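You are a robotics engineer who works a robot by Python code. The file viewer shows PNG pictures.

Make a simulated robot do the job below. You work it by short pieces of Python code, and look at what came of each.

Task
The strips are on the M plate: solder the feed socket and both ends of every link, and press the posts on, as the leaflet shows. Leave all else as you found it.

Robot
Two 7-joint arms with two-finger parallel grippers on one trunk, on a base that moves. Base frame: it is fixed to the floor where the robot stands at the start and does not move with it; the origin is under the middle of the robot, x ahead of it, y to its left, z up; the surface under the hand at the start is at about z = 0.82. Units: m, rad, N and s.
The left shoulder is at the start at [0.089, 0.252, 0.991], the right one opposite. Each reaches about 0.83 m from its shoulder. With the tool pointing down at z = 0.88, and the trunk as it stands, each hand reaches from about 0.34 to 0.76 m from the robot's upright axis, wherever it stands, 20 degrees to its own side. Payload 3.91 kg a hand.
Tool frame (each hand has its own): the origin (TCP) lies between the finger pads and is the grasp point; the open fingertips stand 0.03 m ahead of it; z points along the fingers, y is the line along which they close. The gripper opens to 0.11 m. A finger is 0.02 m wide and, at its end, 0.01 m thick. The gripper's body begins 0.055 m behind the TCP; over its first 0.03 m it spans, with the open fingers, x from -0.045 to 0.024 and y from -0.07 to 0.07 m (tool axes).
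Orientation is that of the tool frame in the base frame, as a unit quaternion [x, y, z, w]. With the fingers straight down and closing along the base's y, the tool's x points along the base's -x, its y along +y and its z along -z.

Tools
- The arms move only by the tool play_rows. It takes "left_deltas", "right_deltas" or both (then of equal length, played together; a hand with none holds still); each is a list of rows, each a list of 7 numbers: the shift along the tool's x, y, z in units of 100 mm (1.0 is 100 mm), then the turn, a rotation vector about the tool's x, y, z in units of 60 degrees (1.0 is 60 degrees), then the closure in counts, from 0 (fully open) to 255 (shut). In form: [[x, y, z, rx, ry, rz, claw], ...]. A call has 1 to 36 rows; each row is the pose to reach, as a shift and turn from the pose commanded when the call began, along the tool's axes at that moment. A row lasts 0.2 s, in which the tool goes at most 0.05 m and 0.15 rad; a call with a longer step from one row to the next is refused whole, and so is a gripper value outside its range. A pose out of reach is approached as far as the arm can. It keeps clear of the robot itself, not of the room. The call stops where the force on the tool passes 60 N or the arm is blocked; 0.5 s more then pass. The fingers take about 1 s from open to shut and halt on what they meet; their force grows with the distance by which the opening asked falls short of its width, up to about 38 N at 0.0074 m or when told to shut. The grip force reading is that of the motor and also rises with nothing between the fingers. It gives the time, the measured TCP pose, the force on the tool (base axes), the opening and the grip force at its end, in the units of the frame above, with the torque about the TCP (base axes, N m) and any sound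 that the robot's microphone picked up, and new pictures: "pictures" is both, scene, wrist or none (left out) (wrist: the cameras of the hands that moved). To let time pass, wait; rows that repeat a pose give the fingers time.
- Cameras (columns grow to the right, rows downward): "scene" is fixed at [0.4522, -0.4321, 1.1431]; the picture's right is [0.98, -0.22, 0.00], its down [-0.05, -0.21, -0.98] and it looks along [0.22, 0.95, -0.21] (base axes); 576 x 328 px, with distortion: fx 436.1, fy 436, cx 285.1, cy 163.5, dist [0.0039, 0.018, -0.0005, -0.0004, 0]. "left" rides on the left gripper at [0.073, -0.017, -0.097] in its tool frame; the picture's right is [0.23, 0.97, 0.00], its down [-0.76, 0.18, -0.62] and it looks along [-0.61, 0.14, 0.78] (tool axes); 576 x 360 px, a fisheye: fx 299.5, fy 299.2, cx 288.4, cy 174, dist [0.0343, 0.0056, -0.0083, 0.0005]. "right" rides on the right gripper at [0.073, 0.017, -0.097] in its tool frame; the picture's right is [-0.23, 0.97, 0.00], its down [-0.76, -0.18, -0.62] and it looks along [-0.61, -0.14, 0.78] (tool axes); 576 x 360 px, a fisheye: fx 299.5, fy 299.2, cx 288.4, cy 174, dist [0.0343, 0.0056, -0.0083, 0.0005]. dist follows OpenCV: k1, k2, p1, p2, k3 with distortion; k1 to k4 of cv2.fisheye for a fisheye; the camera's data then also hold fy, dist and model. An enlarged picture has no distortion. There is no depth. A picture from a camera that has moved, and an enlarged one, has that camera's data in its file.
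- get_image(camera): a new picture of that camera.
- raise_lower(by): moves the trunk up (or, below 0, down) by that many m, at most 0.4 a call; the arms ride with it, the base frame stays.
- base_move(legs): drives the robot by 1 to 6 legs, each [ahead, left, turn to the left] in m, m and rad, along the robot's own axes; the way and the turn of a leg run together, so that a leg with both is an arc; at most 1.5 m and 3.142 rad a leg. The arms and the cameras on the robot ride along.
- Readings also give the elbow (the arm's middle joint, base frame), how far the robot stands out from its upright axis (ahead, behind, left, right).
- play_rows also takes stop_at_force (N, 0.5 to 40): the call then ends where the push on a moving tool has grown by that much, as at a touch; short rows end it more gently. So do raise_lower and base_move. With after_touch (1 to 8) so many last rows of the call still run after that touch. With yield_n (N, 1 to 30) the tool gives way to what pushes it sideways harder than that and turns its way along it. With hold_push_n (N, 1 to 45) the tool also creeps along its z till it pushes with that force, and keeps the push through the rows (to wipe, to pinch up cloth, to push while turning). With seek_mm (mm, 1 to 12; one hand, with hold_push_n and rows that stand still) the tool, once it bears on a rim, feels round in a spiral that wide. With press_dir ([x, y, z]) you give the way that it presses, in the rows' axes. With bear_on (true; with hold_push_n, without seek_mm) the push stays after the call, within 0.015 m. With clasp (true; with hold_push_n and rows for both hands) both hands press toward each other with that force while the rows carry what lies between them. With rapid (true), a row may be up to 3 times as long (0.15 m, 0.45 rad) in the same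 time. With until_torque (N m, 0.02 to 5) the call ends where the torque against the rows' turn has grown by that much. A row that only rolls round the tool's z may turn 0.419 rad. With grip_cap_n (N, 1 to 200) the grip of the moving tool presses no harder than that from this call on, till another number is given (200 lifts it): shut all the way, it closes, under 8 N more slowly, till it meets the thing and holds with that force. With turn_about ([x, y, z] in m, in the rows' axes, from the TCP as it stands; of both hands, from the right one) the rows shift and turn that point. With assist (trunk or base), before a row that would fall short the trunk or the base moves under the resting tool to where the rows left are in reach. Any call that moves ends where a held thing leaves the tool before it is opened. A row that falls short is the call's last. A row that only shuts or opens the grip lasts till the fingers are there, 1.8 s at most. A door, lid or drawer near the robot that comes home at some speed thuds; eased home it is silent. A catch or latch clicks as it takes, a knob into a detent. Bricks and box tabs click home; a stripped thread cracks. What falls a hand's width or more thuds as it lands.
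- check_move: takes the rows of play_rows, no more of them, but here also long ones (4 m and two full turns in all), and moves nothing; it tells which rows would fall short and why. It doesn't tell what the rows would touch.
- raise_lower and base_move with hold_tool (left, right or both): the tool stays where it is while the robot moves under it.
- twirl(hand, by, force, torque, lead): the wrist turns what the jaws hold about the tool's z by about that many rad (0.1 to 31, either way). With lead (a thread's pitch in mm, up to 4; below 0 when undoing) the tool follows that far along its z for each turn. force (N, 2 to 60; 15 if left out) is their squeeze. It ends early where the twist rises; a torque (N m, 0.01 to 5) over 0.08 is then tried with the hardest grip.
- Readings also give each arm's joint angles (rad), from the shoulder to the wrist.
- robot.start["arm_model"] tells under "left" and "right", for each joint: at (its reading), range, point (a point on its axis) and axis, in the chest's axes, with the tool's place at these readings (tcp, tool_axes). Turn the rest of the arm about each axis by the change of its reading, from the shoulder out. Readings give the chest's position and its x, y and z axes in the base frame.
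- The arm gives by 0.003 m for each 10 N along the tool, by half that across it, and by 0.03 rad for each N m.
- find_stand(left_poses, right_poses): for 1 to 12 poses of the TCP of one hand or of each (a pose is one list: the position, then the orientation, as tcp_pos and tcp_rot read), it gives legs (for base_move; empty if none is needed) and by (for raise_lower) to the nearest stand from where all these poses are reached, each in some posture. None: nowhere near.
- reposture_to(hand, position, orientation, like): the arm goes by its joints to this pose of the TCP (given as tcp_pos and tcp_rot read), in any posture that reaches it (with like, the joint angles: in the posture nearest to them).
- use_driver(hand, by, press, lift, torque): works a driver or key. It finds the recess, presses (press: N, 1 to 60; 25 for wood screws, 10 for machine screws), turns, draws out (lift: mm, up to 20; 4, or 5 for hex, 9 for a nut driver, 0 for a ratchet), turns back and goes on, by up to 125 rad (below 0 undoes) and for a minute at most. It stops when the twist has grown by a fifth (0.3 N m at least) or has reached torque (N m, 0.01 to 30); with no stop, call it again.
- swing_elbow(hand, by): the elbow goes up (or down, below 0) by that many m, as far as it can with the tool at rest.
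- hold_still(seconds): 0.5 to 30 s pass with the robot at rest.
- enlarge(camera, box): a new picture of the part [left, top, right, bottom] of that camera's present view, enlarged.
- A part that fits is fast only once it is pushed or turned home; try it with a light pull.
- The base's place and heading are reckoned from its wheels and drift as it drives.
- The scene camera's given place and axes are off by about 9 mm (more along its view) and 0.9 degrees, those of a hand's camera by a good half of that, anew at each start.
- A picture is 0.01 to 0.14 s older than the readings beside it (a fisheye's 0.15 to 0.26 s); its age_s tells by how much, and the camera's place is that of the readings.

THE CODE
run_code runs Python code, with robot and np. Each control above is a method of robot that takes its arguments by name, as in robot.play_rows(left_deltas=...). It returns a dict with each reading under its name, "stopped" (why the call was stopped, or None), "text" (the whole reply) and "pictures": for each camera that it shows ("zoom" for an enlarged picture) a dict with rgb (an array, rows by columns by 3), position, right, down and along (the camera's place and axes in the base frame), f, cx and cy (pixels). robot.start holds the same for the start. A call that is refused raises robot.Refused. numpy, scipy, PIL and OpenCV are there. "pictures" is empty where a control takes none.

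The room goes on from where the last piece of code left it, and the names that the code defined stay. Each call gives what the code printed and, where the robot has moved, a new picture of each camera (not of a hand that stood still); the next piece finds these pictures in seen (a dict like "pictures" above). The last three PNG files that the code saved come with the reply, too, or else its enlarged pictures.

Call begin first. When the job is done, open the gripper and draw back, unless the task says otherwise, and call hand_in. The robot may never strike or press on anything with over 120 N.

Request:
begin()

```text
The code runs in /workdir/runs/start0.
t: 0.0
left_tcp_pos: [0.333, 0.443, 1.0695]
left_tcp_rot: [0.0, 1.0, 0.0, 0.0]
left_ft_force: [0.3, 0.1, 0.0]
left_ft_torque: [0.02, 0.0, 0.02]
left_opening: 0.1103
left_grasp_force: 0.0
left_joint angles: [1.005, 2.129, 0.108, 1.946, 2.267, -1.808, 0.384]
left_elbow: [0.0498, 0.5336, 1.1687]
right_tcp_pos: [0.4305, 0.0105, 1.0699]
right_tcp_rot: [0.001, 1.0, 0.0, 0.0]
right_ft_force: [-0.7, -0.3, 0.4]
right_ft_torque: [0.0, 0.0, -0.01]
right_opening: 0.1101
right_grasp_force: 0.0
right_joint angles: [2.562, 0.117, -1.168, 1.508, -1.204, 2.011, -1.593]
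right_elbow: [0.3984, -0.263, 1.1207]
trunk travel left (down, up): [-0.25, 0.264]
robot x, y, heading: [0.0028, 0.0011, 0.002]
stands out: [0.489, 0.321, 0.611, 0.333]
chest position: [0.0728, 0.0004, 1.0034]
chest axes: [[0.8068, 0.0, -0.5908], [0.0, 1.0, 0.0], [0.5908, 0.0, 0.8068]]
at 0 s; pictures: scene, right, left
```

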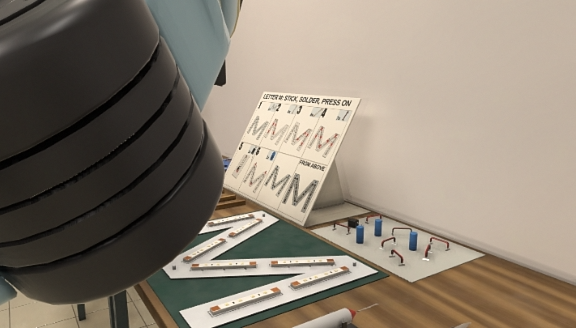

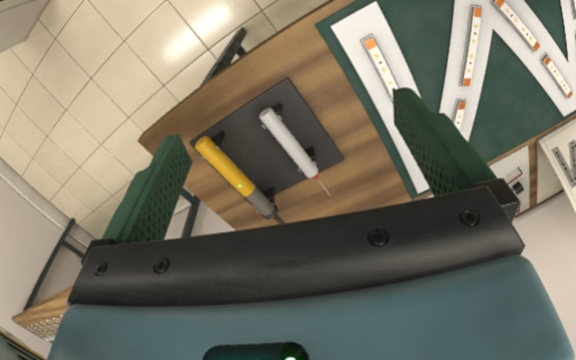

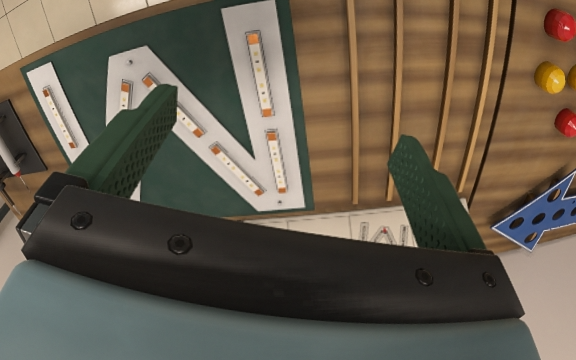

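```python
import os, json
from PIL import Image
print(robot.start.keys())
print(json.dumps(robot.start['arm_model'])[:3000])
def save(p,name):
    Image.fromarray(np.asarray(p['rgb']).astype(np.uint8)).save(name)
r=robot.enlarge(camera='scene',box=[215,80,375,230]); print(r['text']); save(r['pictures']['zoom'],'z1.png')
r=robot.enlarge(camera='scene',box=[310,195,490,295]); save(r['pictures']['zoom'],'z2.png')
r=robot.enlarge(camera='scene',box=[150,195,400,328]); save(r['pictures']['zoom'],'z3.png')
print({k:(v if k!='rgb' else v.shape) for k,v in r['pictures']['zoom'].items()})
```

```text
dict_keys(['stopped', 'text', 't', 'left_tcp_pos', 'left_tcp_rot', 'left_ft_force', 'left_ft_torque', 'left_opening', 'left_grasp_force', 'left_joint angles', 'left_elbow', 'right_tcp_pos', 'right_tcp_rot', 'right_ft_force', 'right_ft_torque', 'right_opening', 'right_grasp_force', 'right_joint angles', 'right_elbow', 'trunk travel left (down, up)', 'robot x, y, heading', 'stands out', 'chest position', 'chest axes', 'pictures', 'arm_model'])
{"left": {"at": [1.00601, 2.12948, 0.10804, 1.94657, 2.26701, -1.80868, 0.38467], "range": [[-1.15192, 2.96706], [-0.40143, 2.56563], [-2.56563, 2.56563], [0.03491, 2.51327], [-2.86234, 2.86234], [-2.00713, 2.00713], [-3.00197, 3.00197]], "point": [[0.02, 0.182, 0.0], [0.02, 0.252, 0.0], [-0.0247, 0.3367, 0.0283], [-0.1154, 0.5325, 0.1211], [-0.0651, 0.5197, 0.2098], [0.0576, 0.4436, 0.3608], [0.0901, 0.4436, 0.3164]], "axis": [[0.0, -1.0, 0.0], [0.5352, 0.0, 0.8447], [0.4478, -0.8479, -0.2837], [0.7698, 0.527, -0.3602], [-0.5875, 0.3644, -0.7225], [-0.3022, -0.9271, -0.2218], [-0.5911, -0.0003, 0.8066]], "slides": [false, false, false, false, false, false, false], "tcp": [0.1699, 0.4436, 0.2075], "tool_axes": [[-0.8066, -0.0004, -0.5911], [-0.0005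, 1.0, 0.0], [0.5911, 0.0003, -0.8066]]}, "right": {"at": [2.56267, 0.11711, -1.1685, 1.50884, -1.20498, 2.00992, -1.59261], "range": [[-1.15192, 2.96706], [-0.40143, 2.56563], [-2.56563, 2.56563], [0.03491, 2.51327], [-2.86234, 2.86234], [-2.00713, 2.00713], [-3.00197, 3.00197]], "point": [[0.02, -0.182, 0.0], [0.02, -0.252, 0.0], [0.0743, -0.2637, 0.083], [0.1928, -0.2635, 0.2858], [0.1865, -0.1797, 0.345], [0.1374, 0.0093, 0.4192], [0.1699, 0.0093, 0.3748]], "axis": [[0.0, -1.0, 0.0], [0.837, 0.0, -0.5472], [0.5434, -0.1169, 0.8313], [-0.7952, -0.3889, 0.4652], [-0.2348, 0.9048, 0.3552], [-0.8065, 0.0227, -0.5908], [0.5909, 0.0001, -0.8067]], "slides": [false, false, false, false, false, false, false], "tcp": [0.2497, 0.0093, 0.2659], "tool_axes": [[-0.8067, 0.0008, -0.5909], [0.0006, 1.0, 0.0005], [0.5909, 0.0001, -0.8067]]}}
2.18 times; it has an f, cx and cy of its own
{'position': array([ 0.4522, -0.4321,  1.1431]), 'right': array([ 0.9753, -0.2209,  0.    ]), 'down': array([-0.0466, -0.2058, -0.9775]), 'along': array([ 0.216 ,  0.9533, -0.211 ]), 'f': 1005.3, 'cx': 311.0, 'cy': -54.2, 'age_s': 0.086, 'rgb': (326, 576, 3)}
at 0 s; pictures: z1.png, z2.png, z3.png
```

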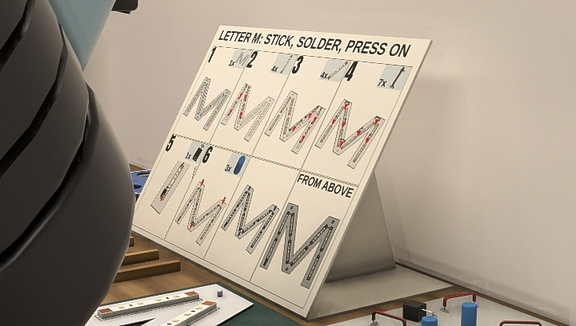

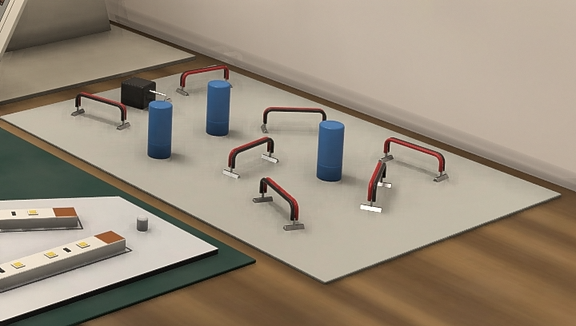

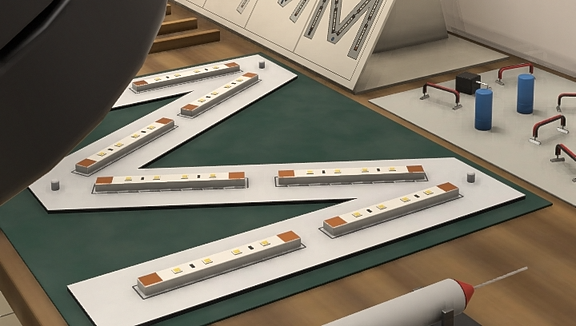

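```python
r=robot.enlarge(camera='scene',box=[245,95,355,160]); save(r['pictures']['zoom'],'z1.png')
r=robot.enlarge(camera='scene',box=[220,138,305,203]); save(r['pictures']['zoom'],'z2.png')
r=robot.enlarge(camera='scene',box=[255,150,345,225]); save(r['pictures']['zoom'],'z3.png')
```

```text
at 0 s; pictures: z1.png, z2.png, z3.png
```

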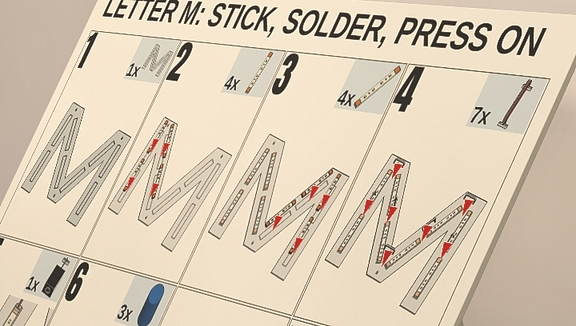

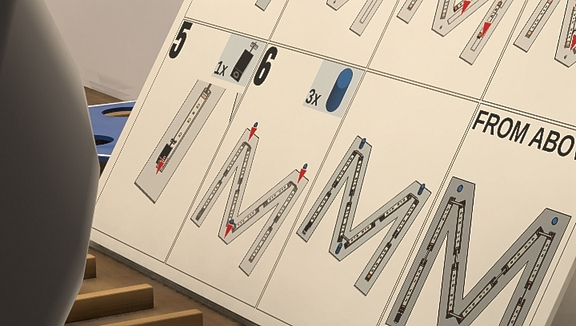

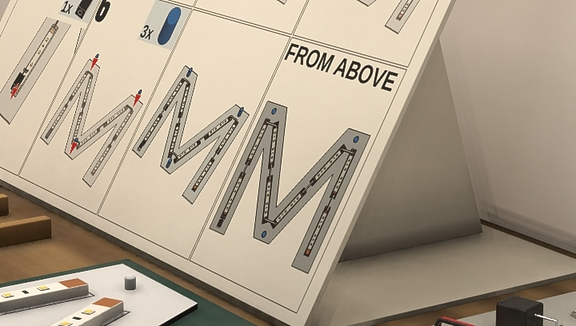

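```python
import cv2, time
from scipy.spatial.transform import Rotation as Rot
from PIL import ImageDraw
np.set_printoptions(precision=4,suppress=True,linewidth=160)
S={'r':robot.start}
print({k:(v if k!='rgb' else v.shape) for k,v in robot.start['pictures']['left'].items()})
print({k:(v if k!='rgb' else v.shape) for k,v in robot.start['pictures']['scene'].items()})
def ray(p,u,v):
    x=(u-p['cx'])/p['f']; y=(v-p['cy'])/p.get('fy',p['f'])
    m=p.get('model')
    if m and 'fish' in str(m):
        td=np.hypot(x,y); k=p['dist']; t=td
        for i in range(10):
            t=td/(1+k[0]*t**2+k[1]*t**4+k[2]*t**6+k[3]*t**8)
        s=np.sin(t)/max(td,1e-9); d=np.array([x*s,y*s,np.cos(t)])
    else:
        if p.get('dist') is not None:
            q=cv2.undistortPoints(np.array([[[x,y]]],float),np.eye(3),np.array(p['dist'],float))[0,0]; x,y=q
        d=np.array([x,y,1.]); d/=np.linalg.norm(d)
    return np.array(p['position']), d[0]*np.array(p['right'])+d[1]*np.array(p['down'])+d[2]*np.array(p['along'])
def onz(p,u,v,z):
    o,d=ray(p,u,v); return o+d*(z-o[2])/d[2]
def proj(p,P):
    P=np.array(P,float)-np.array(p['position']); c=np.array([P@p['right'],P@p['down'],P@p['along']])
    m=p.get('model')
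    if m and 'fish' in str(m):
        rr=np.hypot(c[0],c[1]); t=np.arctan2(rr,c[2]); k=p['dist']
        td=t*(1+k[0]*t**2+k[1]*t**4+k[2]*t**6+k[3]*t**8)
        x,y=c[0]/rr*td,c[1]/rr*td
    else:
        x,y=c[0]/c[2],c[1]/c[2]
        if p.get('dist') is not None:
            k=p['dist']; r2=x*x+y*y; s=1+k[0]*r2+k[1]*r2*r2+k[4]*r2**3
            x,y=x*s+2*k[2]*x*y+k[3]*(r2+2*x*x), y*s+k[2]*(r2+2*y*y)+2*k[3]*x*y
    return np.array([p['cx']+p['f']*x,p['cy']+p.get('fy',p['f'])*y])
def tri(obs):
    A=np.zeros((3,3)); b=np.zeros(3); rs=[]
    for p,u,v in obs:
        o,d=ray(p,u,v); M=np.eye(3)-np.outer(d,d); A+=M; b+=M@o; rs.append((o,M))
    X=np.linalg.solve(A,b)
    return X,[round(float(np.linalg.norm(M@(X-o)))*1000,2) for o,M in rs]
P0=robot.start['pictures']
for n,(u,v) in dict(leafBR=(304,225),leafTR=(360,98),sheetNear=(412,283),sheetR=(485,255),sheetL=(311,231),matR=(389,276),post1=(359,243),pegV=(174,269),pegR=(355,266),pegL=(264,218)).items():
    print(n,onz(P0['scene'],u,v,0.82))
for n,(u,v) in dict(ironback=(203,143),ironfront=(275,215),solback=(266,114),soltip=(330,196)).items():
    print(n,onz(P0['right'],u,v,0.84))
for n,(u,v) in dict(pegV=(129,62),pegL=(280,202),s1=(253,37)).items():
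    print(n,onz(P0['left'],u,v,0.825))
```

```text
{'position': array([0.2592, 0.4263, 1.1682]), 'right': array([-0.229 ,  0.9735,  0.0004]), 'down': array([0.7615, 0.1789, 0.6231]), 'along': array([ 0.6065,  0.143 , -0.7822]), 'f': 299.5, 'cx': 288.4, 'cy': 174.0, 'fy': 299.2, 'dist': array([ 0.0343,  0.0056, -0.0083,  0.0005]), 'model': 'fisheye', 'age_s': 0.23, 'rgb': (360, 576, 3)}
{'position': array([ 0.4522, -0.4321,  1.1431]), 'right': array([ 0.9753, -0.2209,  0.    ]), 'down': array([-0.0466, -0.2058, -0.9775]), 'along': array([ 0.216 ,  0.9533, -0.211 ]), 'f': 436.1, 'cx': 285.1, 'cy': 163.5, 'fy': 436.0, 'dist': array([ 0.0039,  0.018 , -0.0005, -0.0004,  0.    ]), 'model': 'radial', 'age_s': 0.086, 'rgb': (328, 576, 3)}
leafBR [0.6853 0.4149 0.82  ]
leafTR [2.4169 4.3291 0.82  ]
sheetNear [0.7808 0.1297 0.82  ]
sheetR [0.9592 0.1963 0.82  ]
sheetL [0.69   0.3778 0.82  ]
matR [0.7565 0.1591 0.82  ]
post1 [0.7616 0.2969 0.82  ]
pegV [0.4208 0.261  0.82  ]
pegR [0.7171 0.2052 0.82  ]
pegL [0.6103 0.4777 0.82  ]
ironback [ 0.5355 -0.1301  0.84  ]
ironfront [ 0.6876 -0.0716  0.84  ]
solback [ 0.5151 -0.0375  0.84  ]
soltip [0.6669 0.0185 0.84  ]
pegV [0.3962 0.2536 0.825 ]
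pegL [0.5838 0.4891 0.825 ]
s1 [0.3417 0.4048 0.825 ]
at 0 s; pictures: none, as the robot has not moved
```

```python
def upd(r):
    if 'left_tcp_pos' in r: S['r']=r
    return r
def pose(h):
    r=S['r']; return np.array(r[h+'_tcp_pos'],float), Rot.from_quat(r[h+'_tcp_rot']).as_matrix()
def Rz(a): return Rot.from_euler('z',a,degrees=True).as_matrix()
def Ry(a): return Rot.from_euler('y',a,degrees=True).as_matrix()
def Rx(a): return Rot.from_euler('x',a,degrees=True).as_matrix()
RD=np.diag([-1.,1,-1])
def ori(yaw,tilt=0,roll=0):
    # yaw about base z ; tilt>0 : fingers point forward (away from camera side)
    return Rz(yaw)@Ry(-tilt)@Rx(roll)@RD
G={'left':0,'right':0}
def mkrows(h,way,step=0.04,astep=0.12,g=None):
    p0,R0=pose(h); rows=[]; pp,RR=p0,R0
    if g is None: g=G[h]
    for w in way:
        p=np.array(w[0],float) if w[0] is not None else pp
        R=w[1] if (len(w)>1 and w[1] is not None) else RR
        rv=Rot.from_matrix(RR.T@R).as_rotvec()
        n=max(1,int(np.ceil(np.linalg.norm(p-pp)/step-1e-9)),int(np.ceil(np.linalg.norm(rv)/astep-1e-9)))
        for i in range(1,n+1):
            s=i/n; pi=pp+(p-pp)*s; Ri=RR@Rot.from_rotvec(rv*s).as_matrix()
            rows.append([float(x) for x in list(R0.T@(pi-p0)/0.1)+list(Rot.from_matrix(R0.T@Ri).as_rotvec()/(np.pi/3))]+[g])
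        pp,RR=p,R
    return rows
def brief(r,h):
    p,R=pose(h)
    e=Rot.from_matrix(R@RD.T).as_euler('ZYX',degrees=True)
    print(h,'t',r.get('t'),'p',p,'yaw,tilt,roll',np.round([e[0],-e[1],e[2]],1),'F',r[h+'_ft_force'],'open',r[h+'_opening'],'grip',r[h+'_grasp_force'],'stopped',r['stopped'])
    known=('t:','left_','right_','trunk travel','robot x','stands out','chest ')
    ex=[l for l in r['text'].split('\n') if l and not l.startswith(known)]
    if ex: print('   >>',' | '.join(ex))
def go(h,p=None,R=None,g=None,step=0.04,astep=0.12,way=None,pictures='none',quiet=False,hold=0,**kw):
    if g is not None: G[h]=g
    rows=mkrows(h,way if way is not None else [(p,R)],step,astep)
    rows+= [rows[-1]]*hold
    assert len(rows)<=36,len(rows)
    r=upd(robot.play_rows(**{h+'_deltas':rows},pictures=pictures,**kw))
    if not quiet or r['stopped']: brief(r,h)
    return r
def chk(h,p=None,R=None,way=None):
    rows=mkrows(h,way if way is not None else [(p,R)],0.05,0.15)
    r=robot.check_move(**{h+'_deltas':rows}); print(r['text']); return r
def img(c):
    r=robot.get_image(camera=c); return r['pictures'][c]
def zoom(c,box,name=None,rot=0):
    r=robot.enlarge(camera=c,box=[int(round(b)) for b in box]); p=r['pictures']['zoom']
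    if name: Image.fromarray(np.asarray(p['rgb']).astype(np.uint8)).rotate(rot,expand=True).save(name)
    return p
for uv in [(304,225),(222,187),(240,196)]: print(onz(P0['scene'],*uv,0.82))
chk('left',[0.48,0.50,1.08],ori(20,42))
```

```text
[0.6853 0.4149 0.82  ]
[0.5409 0.7615 0.82  ]
[0.5793 0.6615 0.82  ]
every row is in reach
at 0 s; pictures: scene
```

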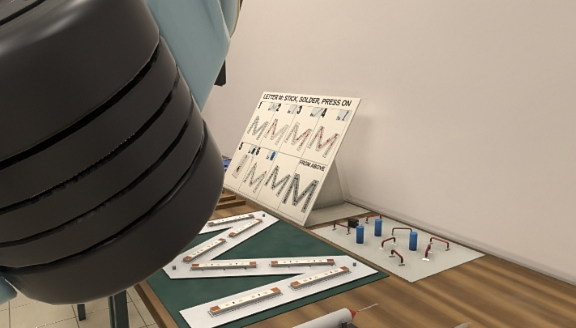

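```python
r=go('left',[0.48,0.52,1.08],ori(12,42),pictures='wrist')
print(r['text'])
```

```text
left t 1.9 p [0.4817 0.5205 1.0814] yaw,tilt,roll [11.8 41.8  0.3] F [0.2, -0.5, -0.1] open 0.1103 grip 0.1 stopped None
   >> left joints allow a turn about the tool's z of: [3.491, -2.793]
t: 1.9
left_tcp_pos: [0.4817, 0.5205, 1.0814]
left_tcp_rot: [-0.097, 0.929, 0.039, 0.355]
left_ft_force: [0.2, -0.5, -0.1]
left_ft_torque: [0.0, -0.01, 0.0]
left_opening: 0.1103
left_grasp_force: 0.1
left_joint angles: [0.981, 1.951, 0.08, 1.868, 1.698, -1.229, 0.538]
left_elbow: [0.0742, 0.5592, 1.121]
right_tcp_pos: [0.4305, 0.0105, 1.07]
right_tcp_rot: [0.001, 1.0, 0.0, 0.0]
right_ft_force: [-0.8, -0.2, -0.7]
right_ft_torque: [0.0, -0.03, 0.02]
right_opening: 0.1101
right_grasp_force: 0.0
right_joint angles: [2.562, 0.117, -1.168, 1.51, -1.204, 2.011, -1.593]
right_elbow: [0.3984, -0.263, 1.1207]
left joints allow a turn about the tool's z of: [3.491, -2.793]
trunk travel left (down, up): [-0.25, 0.264]
robot x, y, heading: [0.0028, 0.0011, 0.002]
stands out: [0.522, 0.321, 0.633, 0.333]
chest position: [0.0728, 0.0004, 1.0034]
chest axes: [[0.8069, 0.0, -0.5908], [0.0, 1.0, 0.0], [0.5908, 0.0, 0.8069]]
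at 2 s; pictures: scene, left
```

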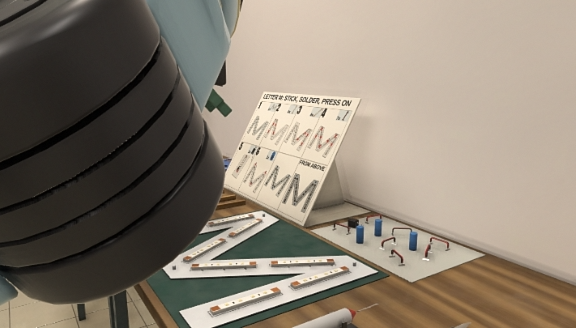

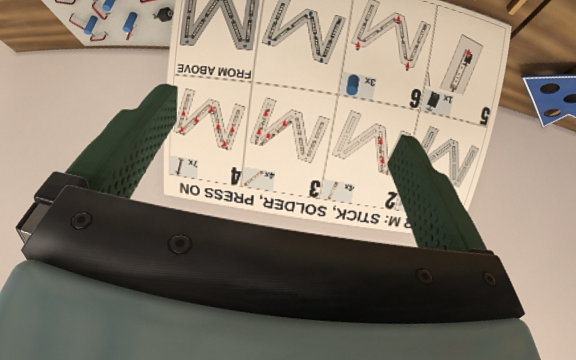

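```python
r=go('left',[0.48,0.52,1.05],ori(12,30),pictures='wrist')
zoom('left',[165,15,275,125],'z1.png',180)
zoom('left',[410,40,510,160],'z2.png',180)
zoom('left',[170,110,270,215],'z3.png',180)
```

```text
left t 2.8 p [0.479  0.5207 1.048 ] yaw,tilt,roll [12.3 30.3 -0.1] F [0.0, -0.2, -0.6] open 0.1103 grip 0.1 stopped None
   >> left joints allow a turn about the tool's z of: [3.491, -2.793]
at 3 s; pictures: scene, left, z1.png, z2.png, z3.png
```

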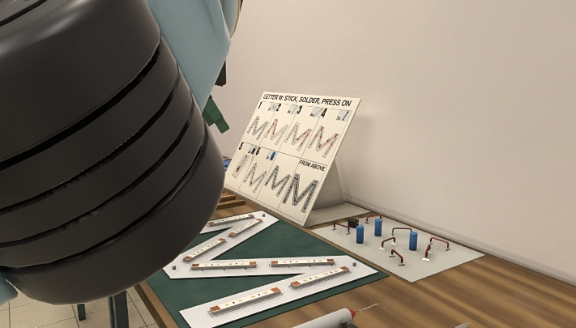

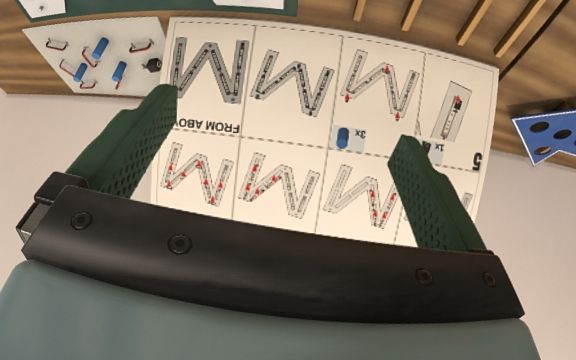

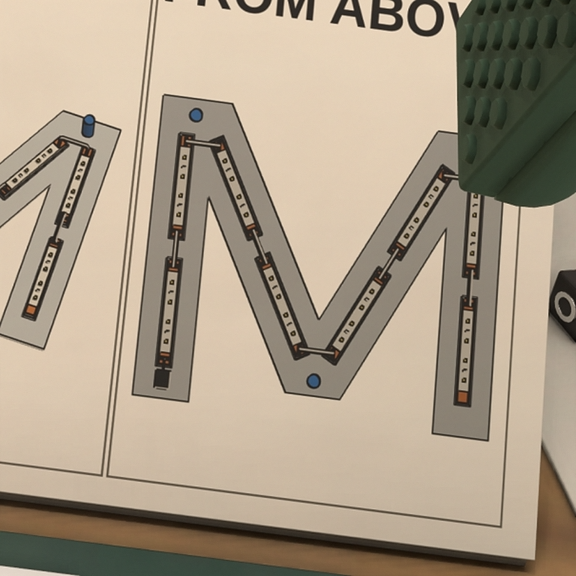

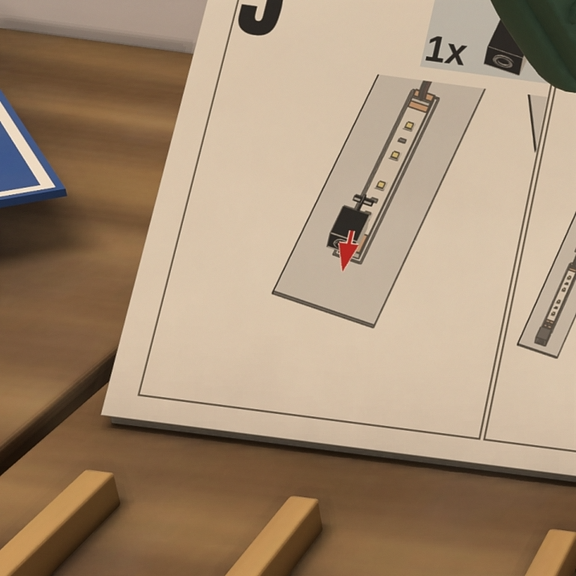

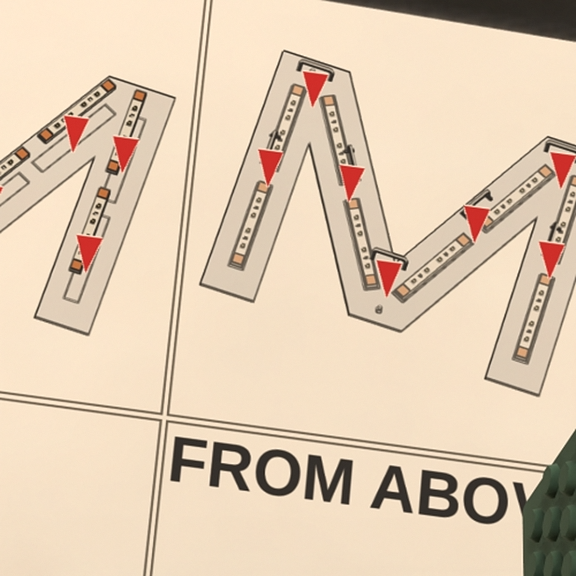

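```python
pl=seen['left']
print(onz(pl,168,16,0.82),onz(pl,500,67,0.82))
print(tri([(pl,168,16),(P0['scene'],304,225)]))
print(tri([(pl,236,100),(P0['scene'],291,177)]))
r=go('left',[0.555,0.50,0.99],ori(14,38),pictures='wrist')
```

```text
[0.6476 0.4028 0.82  ] [0.4956 0.7997 0.82  ]
(array([0.6714, 0.3998, 0.8157]), [13.93, 13.93])
(array([0.6785, 0.5165, 0.8965]), [4.86, 4.86])
left t 3.8 p [0.554  0.4988 0.9902] yaw,tilt,roll [13.8 37.6 -0.3] F [0.3, 0.4, 0.4] open 0.1103 grip 0.0 stopped None
   >> left joints allow a turn about the tool's z of: [3.665, -2.269]
at 4 s; pictures: scene, left
```

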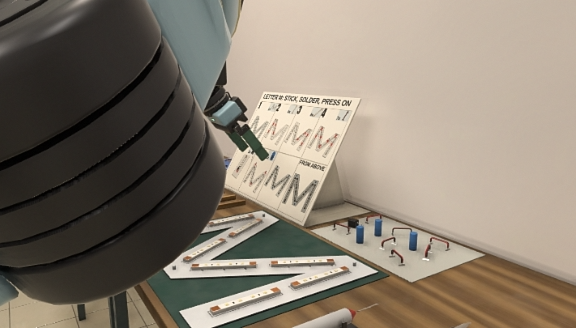

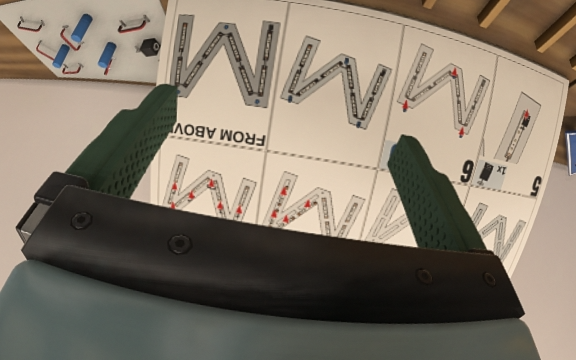

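```python
zoom('left',[170,5,285,115],'z1.png',180)
zoom('left',[278,30,398,135],'z2.png',180)
zoom('left',[470,85,565,200],'z3.png',180)
```

```text
at 4 s; pictures: z1.png, z2.png, z3.png
```

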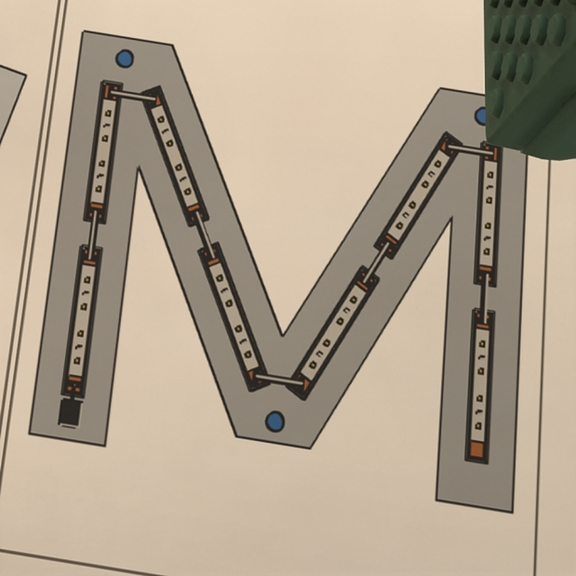

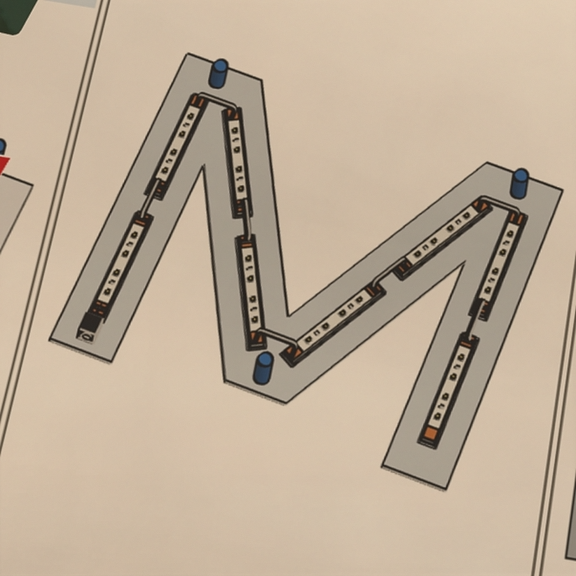

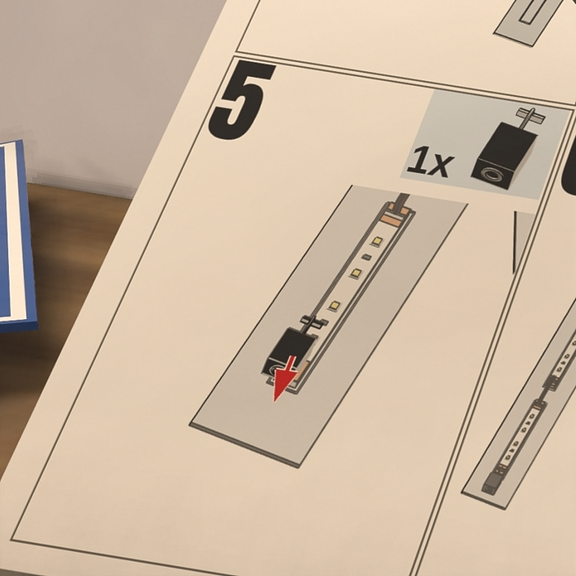

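```python
zoom('left',[238,15,288,65],'z1.png',180)
zoom('left',[238,60,288,110],'z2.png',180)
zoom('left',[20,5,170,85],'z3.png',180)
```

```text
at 4 s; pictures: z1.png, z2.png, z3.png
```

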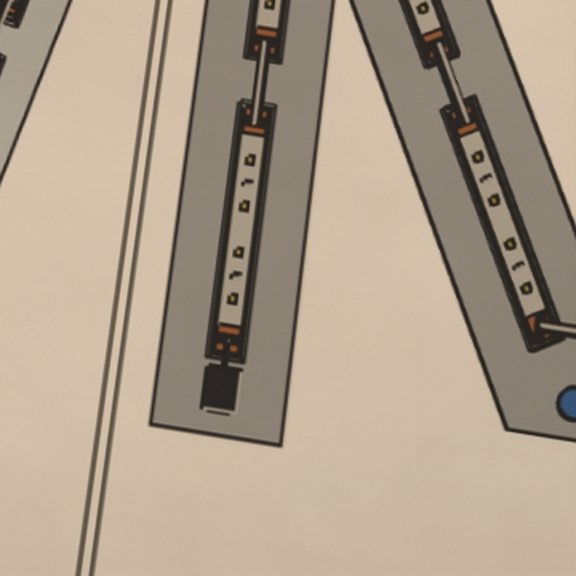

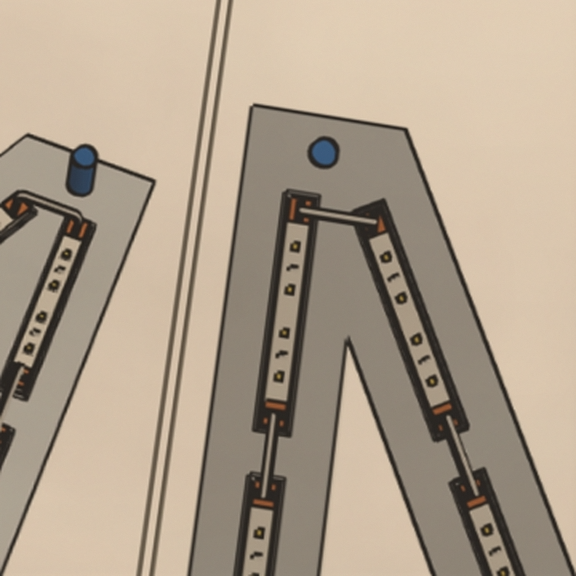

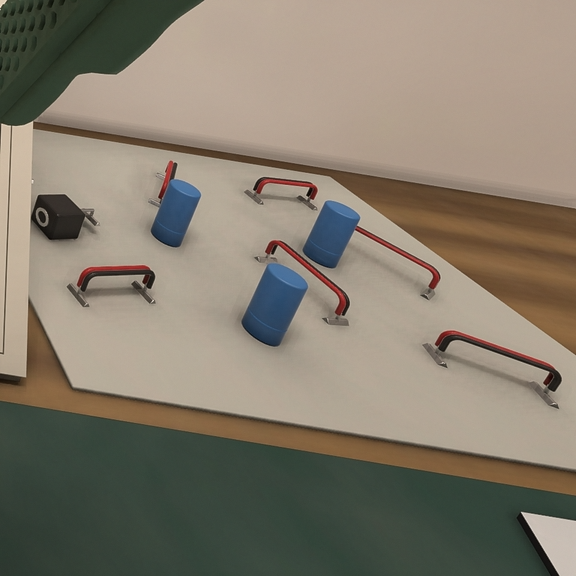

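```python
r=go('left',way=[([0.48,0.47,1.05],ori(14,20)),([0.47,0.33,1.08],ori(21,-15))],pictures='wrist')
r=go('right',[0.58,-0.07,0.99],ori(21,-8),pictures='wrist')
```

```text
left t 6.0 p [0.4723 0.3294 1.0804] yaw,tilt,roll [ 21.3 -14.8   0.4] F [0.8, -0.3, 0.7] open 0.1103 grip 0.0 stopped None
   >> left joints allow a turn about the tool's z of: [4.014, -2.269]
right t 7.4 p [ 0.584  -0.0705  0.9913] yaw,tilt,roll [21.2 -8.  -0.1] F [-0.6, -0.4, 0.2] open 0.1101 grip 0.1 stopped None
   >> right joints allow a turn about the tool's z of: [5.76, -0.349]
at 7 s; pictures: scene, right, left
```

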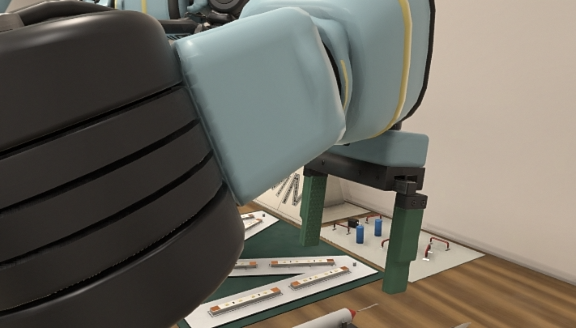

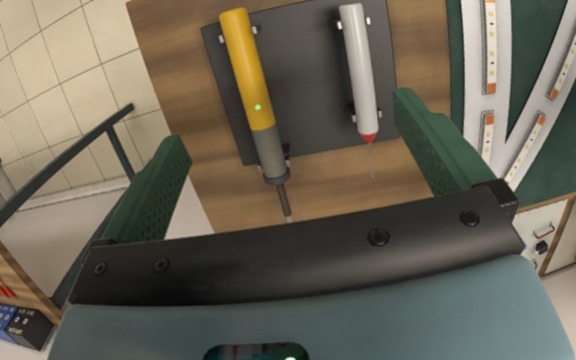

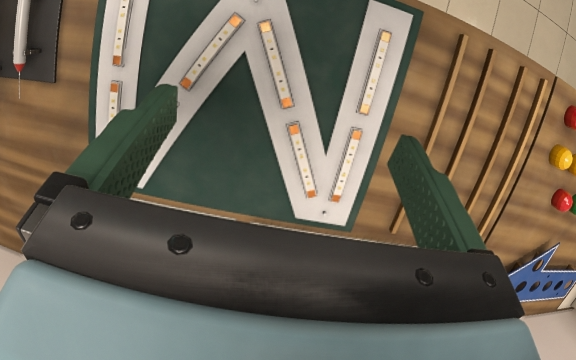

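```python
V={}
V['L1']=seen['left']; V['R1']=seen['right']
V['R1z']=zoom('right',[180,0,420,230],'z1.png')
r=go('right',[0.66,-0.04,0.96],ori(21,-8),pictures='wrist')
V['R2']=r['pictures']['right']
V['R2z']=zoom('right',[215,20,415,220],'z2.png')
V['S2z']=zoom('scene',[270,250,490,328],'z3.png')
```

```text
right t 8.4 p [ 0.644  -0.0462  0.9649] yaw,tilt,roll [21.3 -8.   0.2] F [-0.8, -0.4, -0.3] open 0.1101 grip 0.0 stopped None
   >> right hand out of reach, approached as far as the arm can: row 3 (row 3: the arm would meet the robot's body; short by 0.016 m and 0.0 rad) | right joints allow a turn about the tool's z of: [5.934, 0.0]
at 8 s; pictures: scene, right, z1.png, z2.png, z3.png
```

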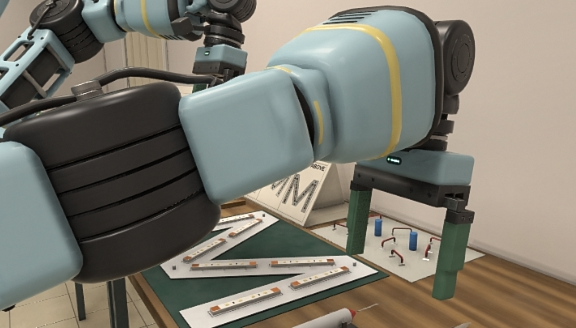

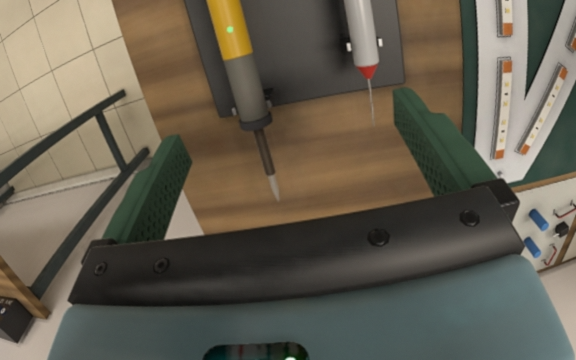

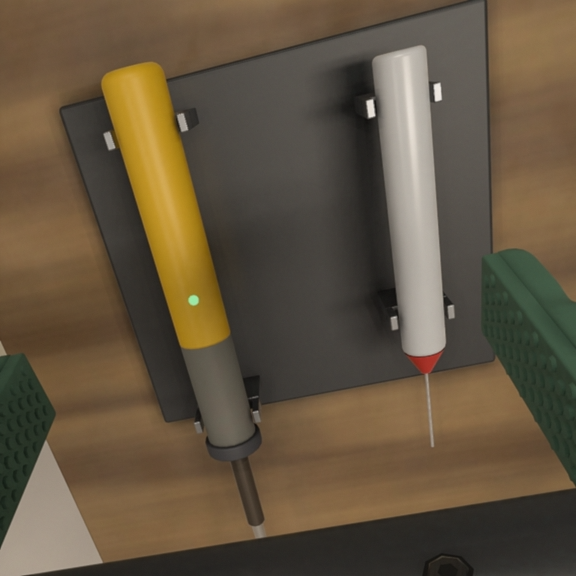

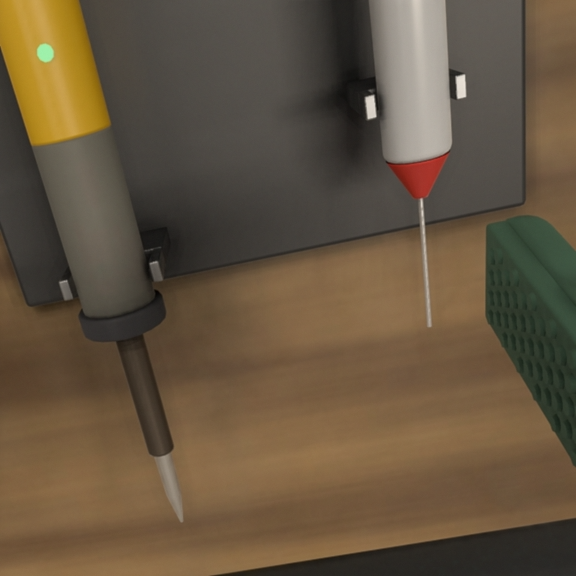

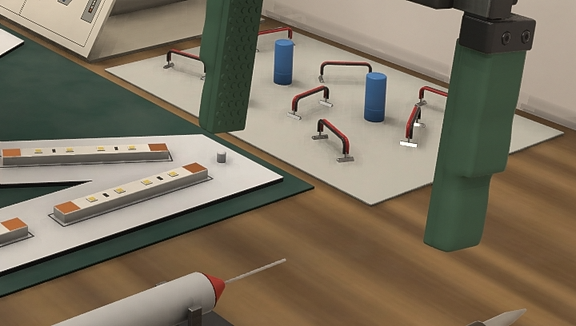

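```python
TA=21.0
def uw(P): 
    P=np.array(P); return Rz(-TA)@P
for n,obs in dict(wiretip=[(V['R1z'],432,446),(V['R2z'],429,326),(V['S2z'],286,260)],cone=[(V['R1z'],427,374),(V['R2z'],421,198),(V['S2z'],224,282)],
  led=[(V['R1z'],193.5,300),(V['R2z'],45,52.5)], irontip=[(V['R2z'],182,521),(V['S2z'],526,310)],ironj=[(V['R1z'],256,524),(V['R2z'],160,455)]).items():
    X,e=tri(obs); print(n,X,uw(X),e)
print('table corner',uw(onz(V['R1'],127,3,0.82)), uw(onz(P0['right'],138,139,0.82)),uw(onz(P0['right'],330,0,0.82)))
r=go('left',[0.36,0.25,1.08],ori(21,-50),pictures='wrist')
```

```text
wiretip [0.6607 0.0163 0.861 ] [ 0.6226 -0.2216  0.861 ] [6.39, 4.45, 10.8]
cone [0.6248 0.0026 0.8641] [ 0.5842 -0.2215  0.8641] [6.13, 4.07, 10.15]
led [ 0.6004 -0.0951  0.8692] [ 0.5264 -0.3039  0.8692] [0.39, 0.39]
irontip [ 0.7464 -0.047   0.8614] [ 0.6799 -0.3114  0.8614] [7.61, 7.61]
ironj [ 0.7139 -0.0553  0.8581] [ 0.6466 -0.3074  0.8581] [0.83, 0.83]
table corner [ 0.4041 -0.4099  0.82  ] [ 0.3959 -0.4033  0.82  ] [ 0.3976 -0.0846  0.82  ]
left t 10.0 p [0.3667 0.257  1.0768] yaw,tilt,roll [ 20.5 -46.8  -0.6] F [-0.2, 0.1, -0.1] open 0.1103 grip 0.0 stopped None
   >> left hand out of reach, approached as far as the arm can: row 6 (row 6: joint 5, 6 at its end (1 is at the shoulder); short by 0.011 m and 0.052 rad) | left joints allow a turn about the tool's z of: [4.363, -1.571]
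at 10 s; pictures: scene, left
```

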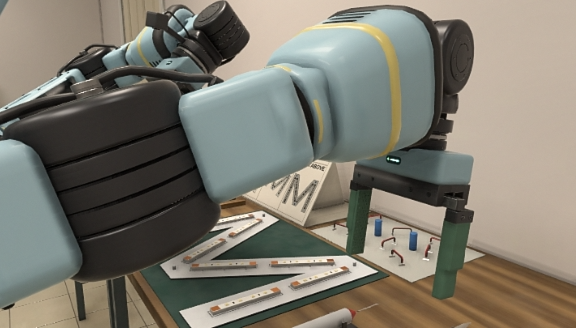

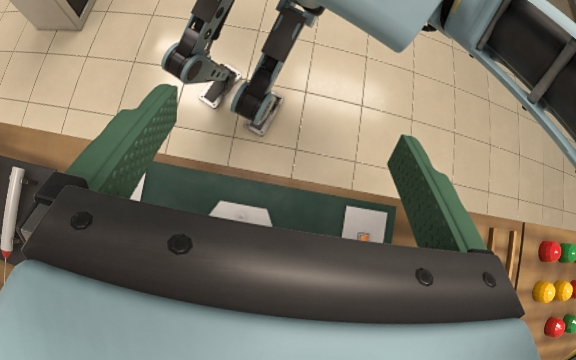

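```python
from scipy.optimize import least_squares
AM=robot.start['arm_model']
def chest():
    r=S['r']; return np.array(r['chest position']), np.array(r['chest axes']).T
def fk(h,q,ch=None,full=False):
    m=AM[h]; c,C=ch if ch is not None else chest()
    R=np.eye(3); t=np.zeros(3); pts=[]
    for i in range(7):
        a=np.array(m['axis'][i]); a/=np.linalg.norm(a); p=np.array(m['point'][i])
        pts.append(c+C@(R@p+t))
        Ri=Rot.from_rotvec(a*(q[i]-m['at'][i])).as_matrix()
        t=t+R@(p-Ri@p); R=R@Ri
    P=c+C@(R@np.array(m['tcp'])+t); Q=C@R@np.array(m['tool_axes']).T
    return (P,Q,np.array(pts)) if full else (P,Q)
for h in ('left','right'):
    P,Q,pts=fk(h,S['r'][h+'_joint angles'],full=True); p,R=pose(h)
    print(h,P-p,Rot.from_matrix(Q.T@R).as_rotvec(),pts[3],S['r'][h+'_elbow'],S['r'][h+'_joint angles'])
def ik(h,p,R,q0,ch=None,w=0.003,marg=0.05):
    rg=np.array(AM[h]['range']); lo,hi=rg[:,0]+marg,rg[:,1]-marg
    q0=np.clip(np.array(q0,float),lo+1e-4,hi-1e-4)
    def f(q):
        P,Q=fk(h,q,ch); return np.r_[P-p,0.2*Rot.from_matrix(Q@R.T).as_rotvec(),w*(q-q0)]
    s=least_squares(f,q0,bounds=(lo,hi),max_nfev=60)
    return s.x,np.linalg.norm(s.fun[:6])
print(AM['left']['range'],AM['right']['range'])
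q=np.array(robot.start['left_joint angles'])
import itertools
PL,QL=fk('left',q); Mi=np.diag([1,-1,1])
for sg in itertools.product([1,-1],repeat=5):
    s=np.array([1,1,sg[0],sg[1],sg[2],sg[3],sg[4]]); P,Q=fk('right',q*s)
    if np.linalg.norm(P-Mi@PL)<0.02: print(s,P,Q)
r=go('left',[0.40,0.33,1.05],ori(21,0))
```

```text
left [-0.0001 -0.0002  0.0014] [-0.002   0.0005 -0.0013] [0.2656 0.4991 1.1333] [0.2663, 0.4998, 1.1332] [-0.23, 2.225, 1.264, 1.721, 2.857, -2.009, 1.424]
right [ 0.0006  0.0006 -0.0005] [-0.0032 -0.0005  0.0004] [ 0.4018 -0.1739  1.0816] [0.3998, -0.1759, 1.0805] [2.482, -0.145, -1.627, 0.415, -1.34, 1.922, -2.929]
[[-1.15192, 2.96706], [-0.40143, 2.56563], [-2.56563, 2.56563], [0.03491, 2.51327], [-2.86234, 2.86234], [-2.00713, 2.00713], [-3.00197, 3.00197]] [[-1.15192, 2.96706], [-0.40143, 2.56563], [-2.56563, 2.56563], [0.03491, 2.51327], [-2.86234, 2.86234], [-2.00713, 2.00713], [-3.00197, 3.00197]]
[1 1 1 1 1 1 1] [ 0.3329 -0.4433  1.0721] [[-1.     -0.0003  0.0027]
 [-0.0003  1.      0.0006]
 [-0.0027  0.0006 -1.    ]]
[ 1  1  1  1  1  1 -1] [ 0.3329 -0.4433  1.0721] [[-0.7191 -0.695   0.0027]
 [-0.6949  0.7191  0.0006]
 [-0.0024 -0.0014 -1.    ]]
left t 11.8 p [0.3986 0.3305 1.0502] yaw,tilt,roll [21.1  0.4 -0.3] F [-1.2, -0.1, 0.8] open 0.1103 grip 0.0 stopped None
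   >> left joints allow a turn about the tool's z of: [4.189, -2.094]
at 12 s; pictures: scene, left
```

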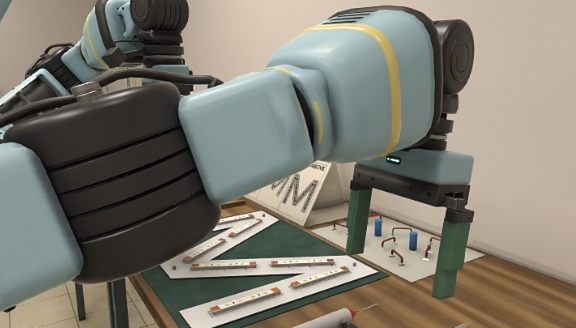

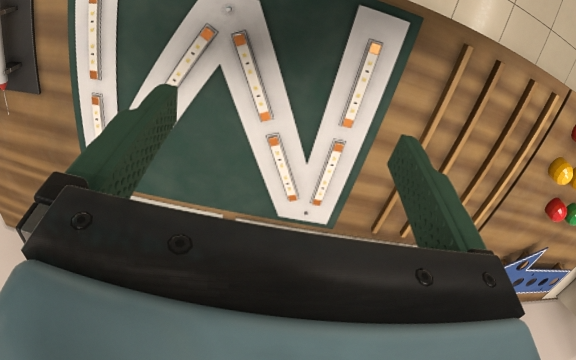

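```python
chk('left',[0.45,0.28,1.05],ori(-55,60))
r=go('left',[0.45,0.28,1.05],ori(-55,60),pictures='wrist')
print(proj(r['pictures']['left'],P0['scene']['position']))
```

```text
every row is in reach
left t 15.0 p [0.453  0.2787 1.049 ] yaw,tilt,roll [-54.2  59.7  -0.3] F [-0.2, 0.6, -0.9] open 0.1103 grip 0.0 stopped None
   >> left joints allow a turn about the tool's z of: [2.618, -3.142]
[ 92.4978 142.9309]
at 15 s; pictures: scene, left
```

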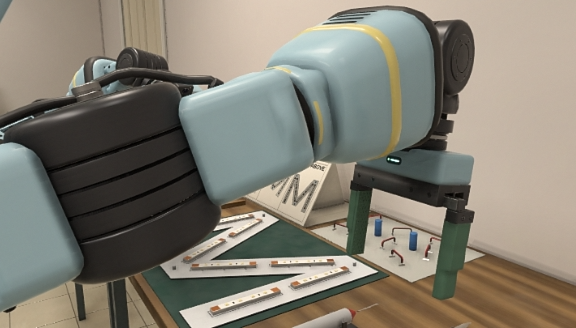

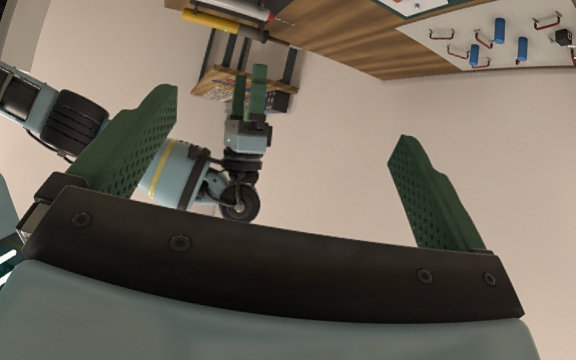

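```python
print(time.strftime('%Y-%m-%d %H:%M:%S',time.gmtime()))
r=go('left',[0.36,0.36,1.05],ori(0,0))
r=go('right',[0.46,-0.12,1.05],ori(0,0))
ql=np.array(S['r']['left_joint angles']); print(ql)
def quat(R): return [float(x) for x in Rot.from_matrix(R).as_quat()]
def repost(h,p,R,like=None):
    kw={} if like is None else {'like':[float(x) for x in like]}
    r=upd(robot.reposture_to(hand=h,position=[float(x) for x in p],orientation=quat(R),**kw)); brief(r,h); print(r[h+'_joint angles'],r[h+'_elbow']); return r
q,e=ik('right',np.array([0.36,-0.20,1.05]),ori(0),ql*np.array([1,1,1,1,1,1,-1])); print(q,e)
q2,e=ik('right',np.array([0.36,-0.20,1.05]),ori(0),ql); print(q2,e)
r=repost('right',[0.36,-0.20,1.05],ori(0),q2)
```

```text
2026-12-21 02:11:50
left t 17.8 p [0.3589 0.3596 1.0505] yaw,tilt,roll [-0.1 -0.1  0.1] F [-0.3, 0.5, -0.4] open 0.1103 grip 0.0 stopped None
   >> left joints allow a turn about the tool's z of: [3.84, -2.618]
right t 19.7 p [ 0.4579 -0.1202  1.0501] yaw,tilt,roll [-0.3  0.1  0.2] F [0.5, -0.4, 1.1] open 0.1101 grip 0.1 stopped None
   >> right joints allow a turn about the tool's z of: [4.887, -1.222]
[ 0.098  1.904  1.232  2.056  2.183 -1.981  0.885]
[ 0.3874  2.4473  0.8657  2.1016  2.5103 -1.4654  0.9849] 0.0001061124520605134
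[ 0.0462  2.3128  1.2878  2.1018  2.3584 -1.6612  1.2132] 2.723471639859671e-05
Traceback (most recent call last):
  File "code15", line 11, in <module>
    r=repost('right',[0.36,-0.20,1.05],ori(0),q2)
  File "code15", line 8, in repost
    r=upd(robot.reposture_to(hand=h,position=[float(x) for x in p],orientation=quat(R),**kw)); brief(r,h); print(r[h+'_joint angles'],r[h+'_elbow']); return r
          ~~~~~~~~~~~~~~~~~~^^^^^^^^^^^^^^^^^^^^^^^^^^^^^^^^^^^^^^^^^^^^^^^^^^^^^^^^^^^^^^^^
Refused: it found no way there; nothing moved
at 20 s; pictures: scene, right, left
```

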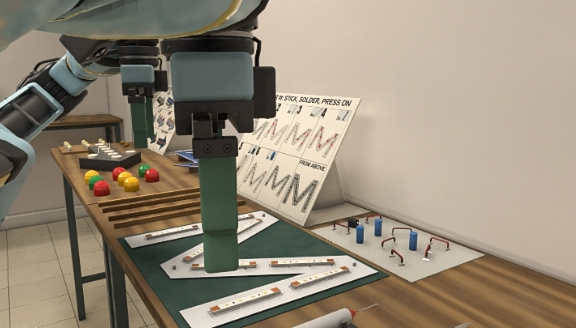

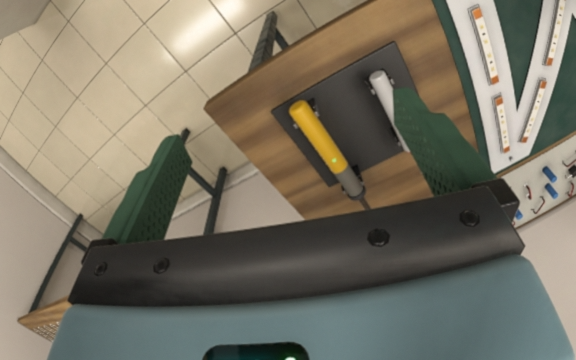

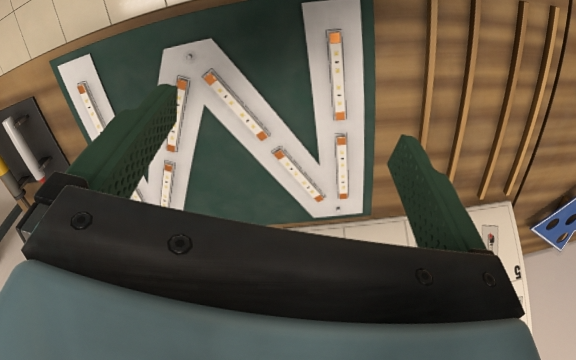

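```python
print(S['r']['right_joint angles'])
CH={0.0:chest()}
r=upd(robot.raise_lower(by=0.1)); print(r['text']); CH[0.1]=chest()
r=upd(robot.raise_lower(by=0.1)); print(r['text']); CH[0.2]=chest()
```

```text
[2.738, 0.529, -1.492, 1.723, -1.049, 1.826, -1.857]
t: 21.5
left_tcp_pos: [0.3605, 0.3609, 1.1501]
left_tcp_rot: [0.004, 1.0, 0.001, -0.002]
left_ft_force: [0.5, -0.3, 0.3]
left_ft_torque: [-0.05, -0.03, -0.02]
left_opening: 0.1103
left_grasp_force: 0.0
left_joint angles: [0.443, 2.098, 0.621, 1.995, 2.269, -1.758, 0.679]
left_elbow: [0.1139, 0.5296, 1.2644]
right_tcp_pos: [0.4596, -0.1184, 1.15]
right_tcp_rot: [0.003, 1.0, 0.001, -0.002]
right_ft_force: [0.1, -0.1, 0.3]
right_ft_torque: [-0.01, -0.01, -0.03]
right_opening: 0.1101
right_grasp_force: 0.0
right_joint angles: [2.447, 0.464, -1.241, 1.637, -1.197, 2.011, -1.824]
right_elbow: [0.3628, -0.3753, 1.1992]
trunk travel left (down, up): [-0.35, 0.164]
robot x, y, heading: [0.0028, 0.0011, 0.002]
stands out: [0.506, 0.306, 0.611, 0.449]
chest position: [0.0568, 0.0004, 1.0975]
chest axes: [[0.8594, -0.0001, -0.5112], [0.0, 1.0, -0.0001], [0.5112, 0.0001, 0.8594]]
t: 23.3
left_tcp_pos: [0.3605, 0.3615, 1.249]
left_tcp_rot: [0.003, 1.0, 0.0, -0.002]
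left_ft_force: [0.0, 0.0, -0.3]
left_ft_torque: [-0.04, -0.03, 0.02]
left_opening: 0.1103
left_grasp_force: 0.2
left_joint angles: [0.276, 2.222, 0.475, 1.936, 2.304, -1.628, 0.569]
left_elbow: [0.0908, 0.5084, 1.4024]
right_tcp_pos: [0.4622, -0.118, 1.2476]
right_tcp_rot: [0.003, 1.0, 0.001, -0.002]
right_ft_force: [0.1, -0.3, 1.7]
right_ft_torque: [-0.07, 0.0, -0.01]
right_opening: 0.1101
right_grasp_force: 0.1
right_joint angles: [2.248, 0.438, -1.26, 1.55, -1.258, 2.007, -1.906]
right_elbow: [0.3418, -0.3672, 1.3006]
trunk travel left (down, up): [-0.45, 0.064]
robot x, y, heading: [0.0028, 0.0011, 0.002]
stands out: [0.509, 0.28, 0.59, 0.442]
chest position: [0.0297, 0.0007, 1.1996]
chest axes: [[0.9363, -0.0001, -0.3513], [0.0, 1.0, -0.0001], [0.3513, 0.0001, 0.9363]]
at 23 s; pictures: scene, right, left
```

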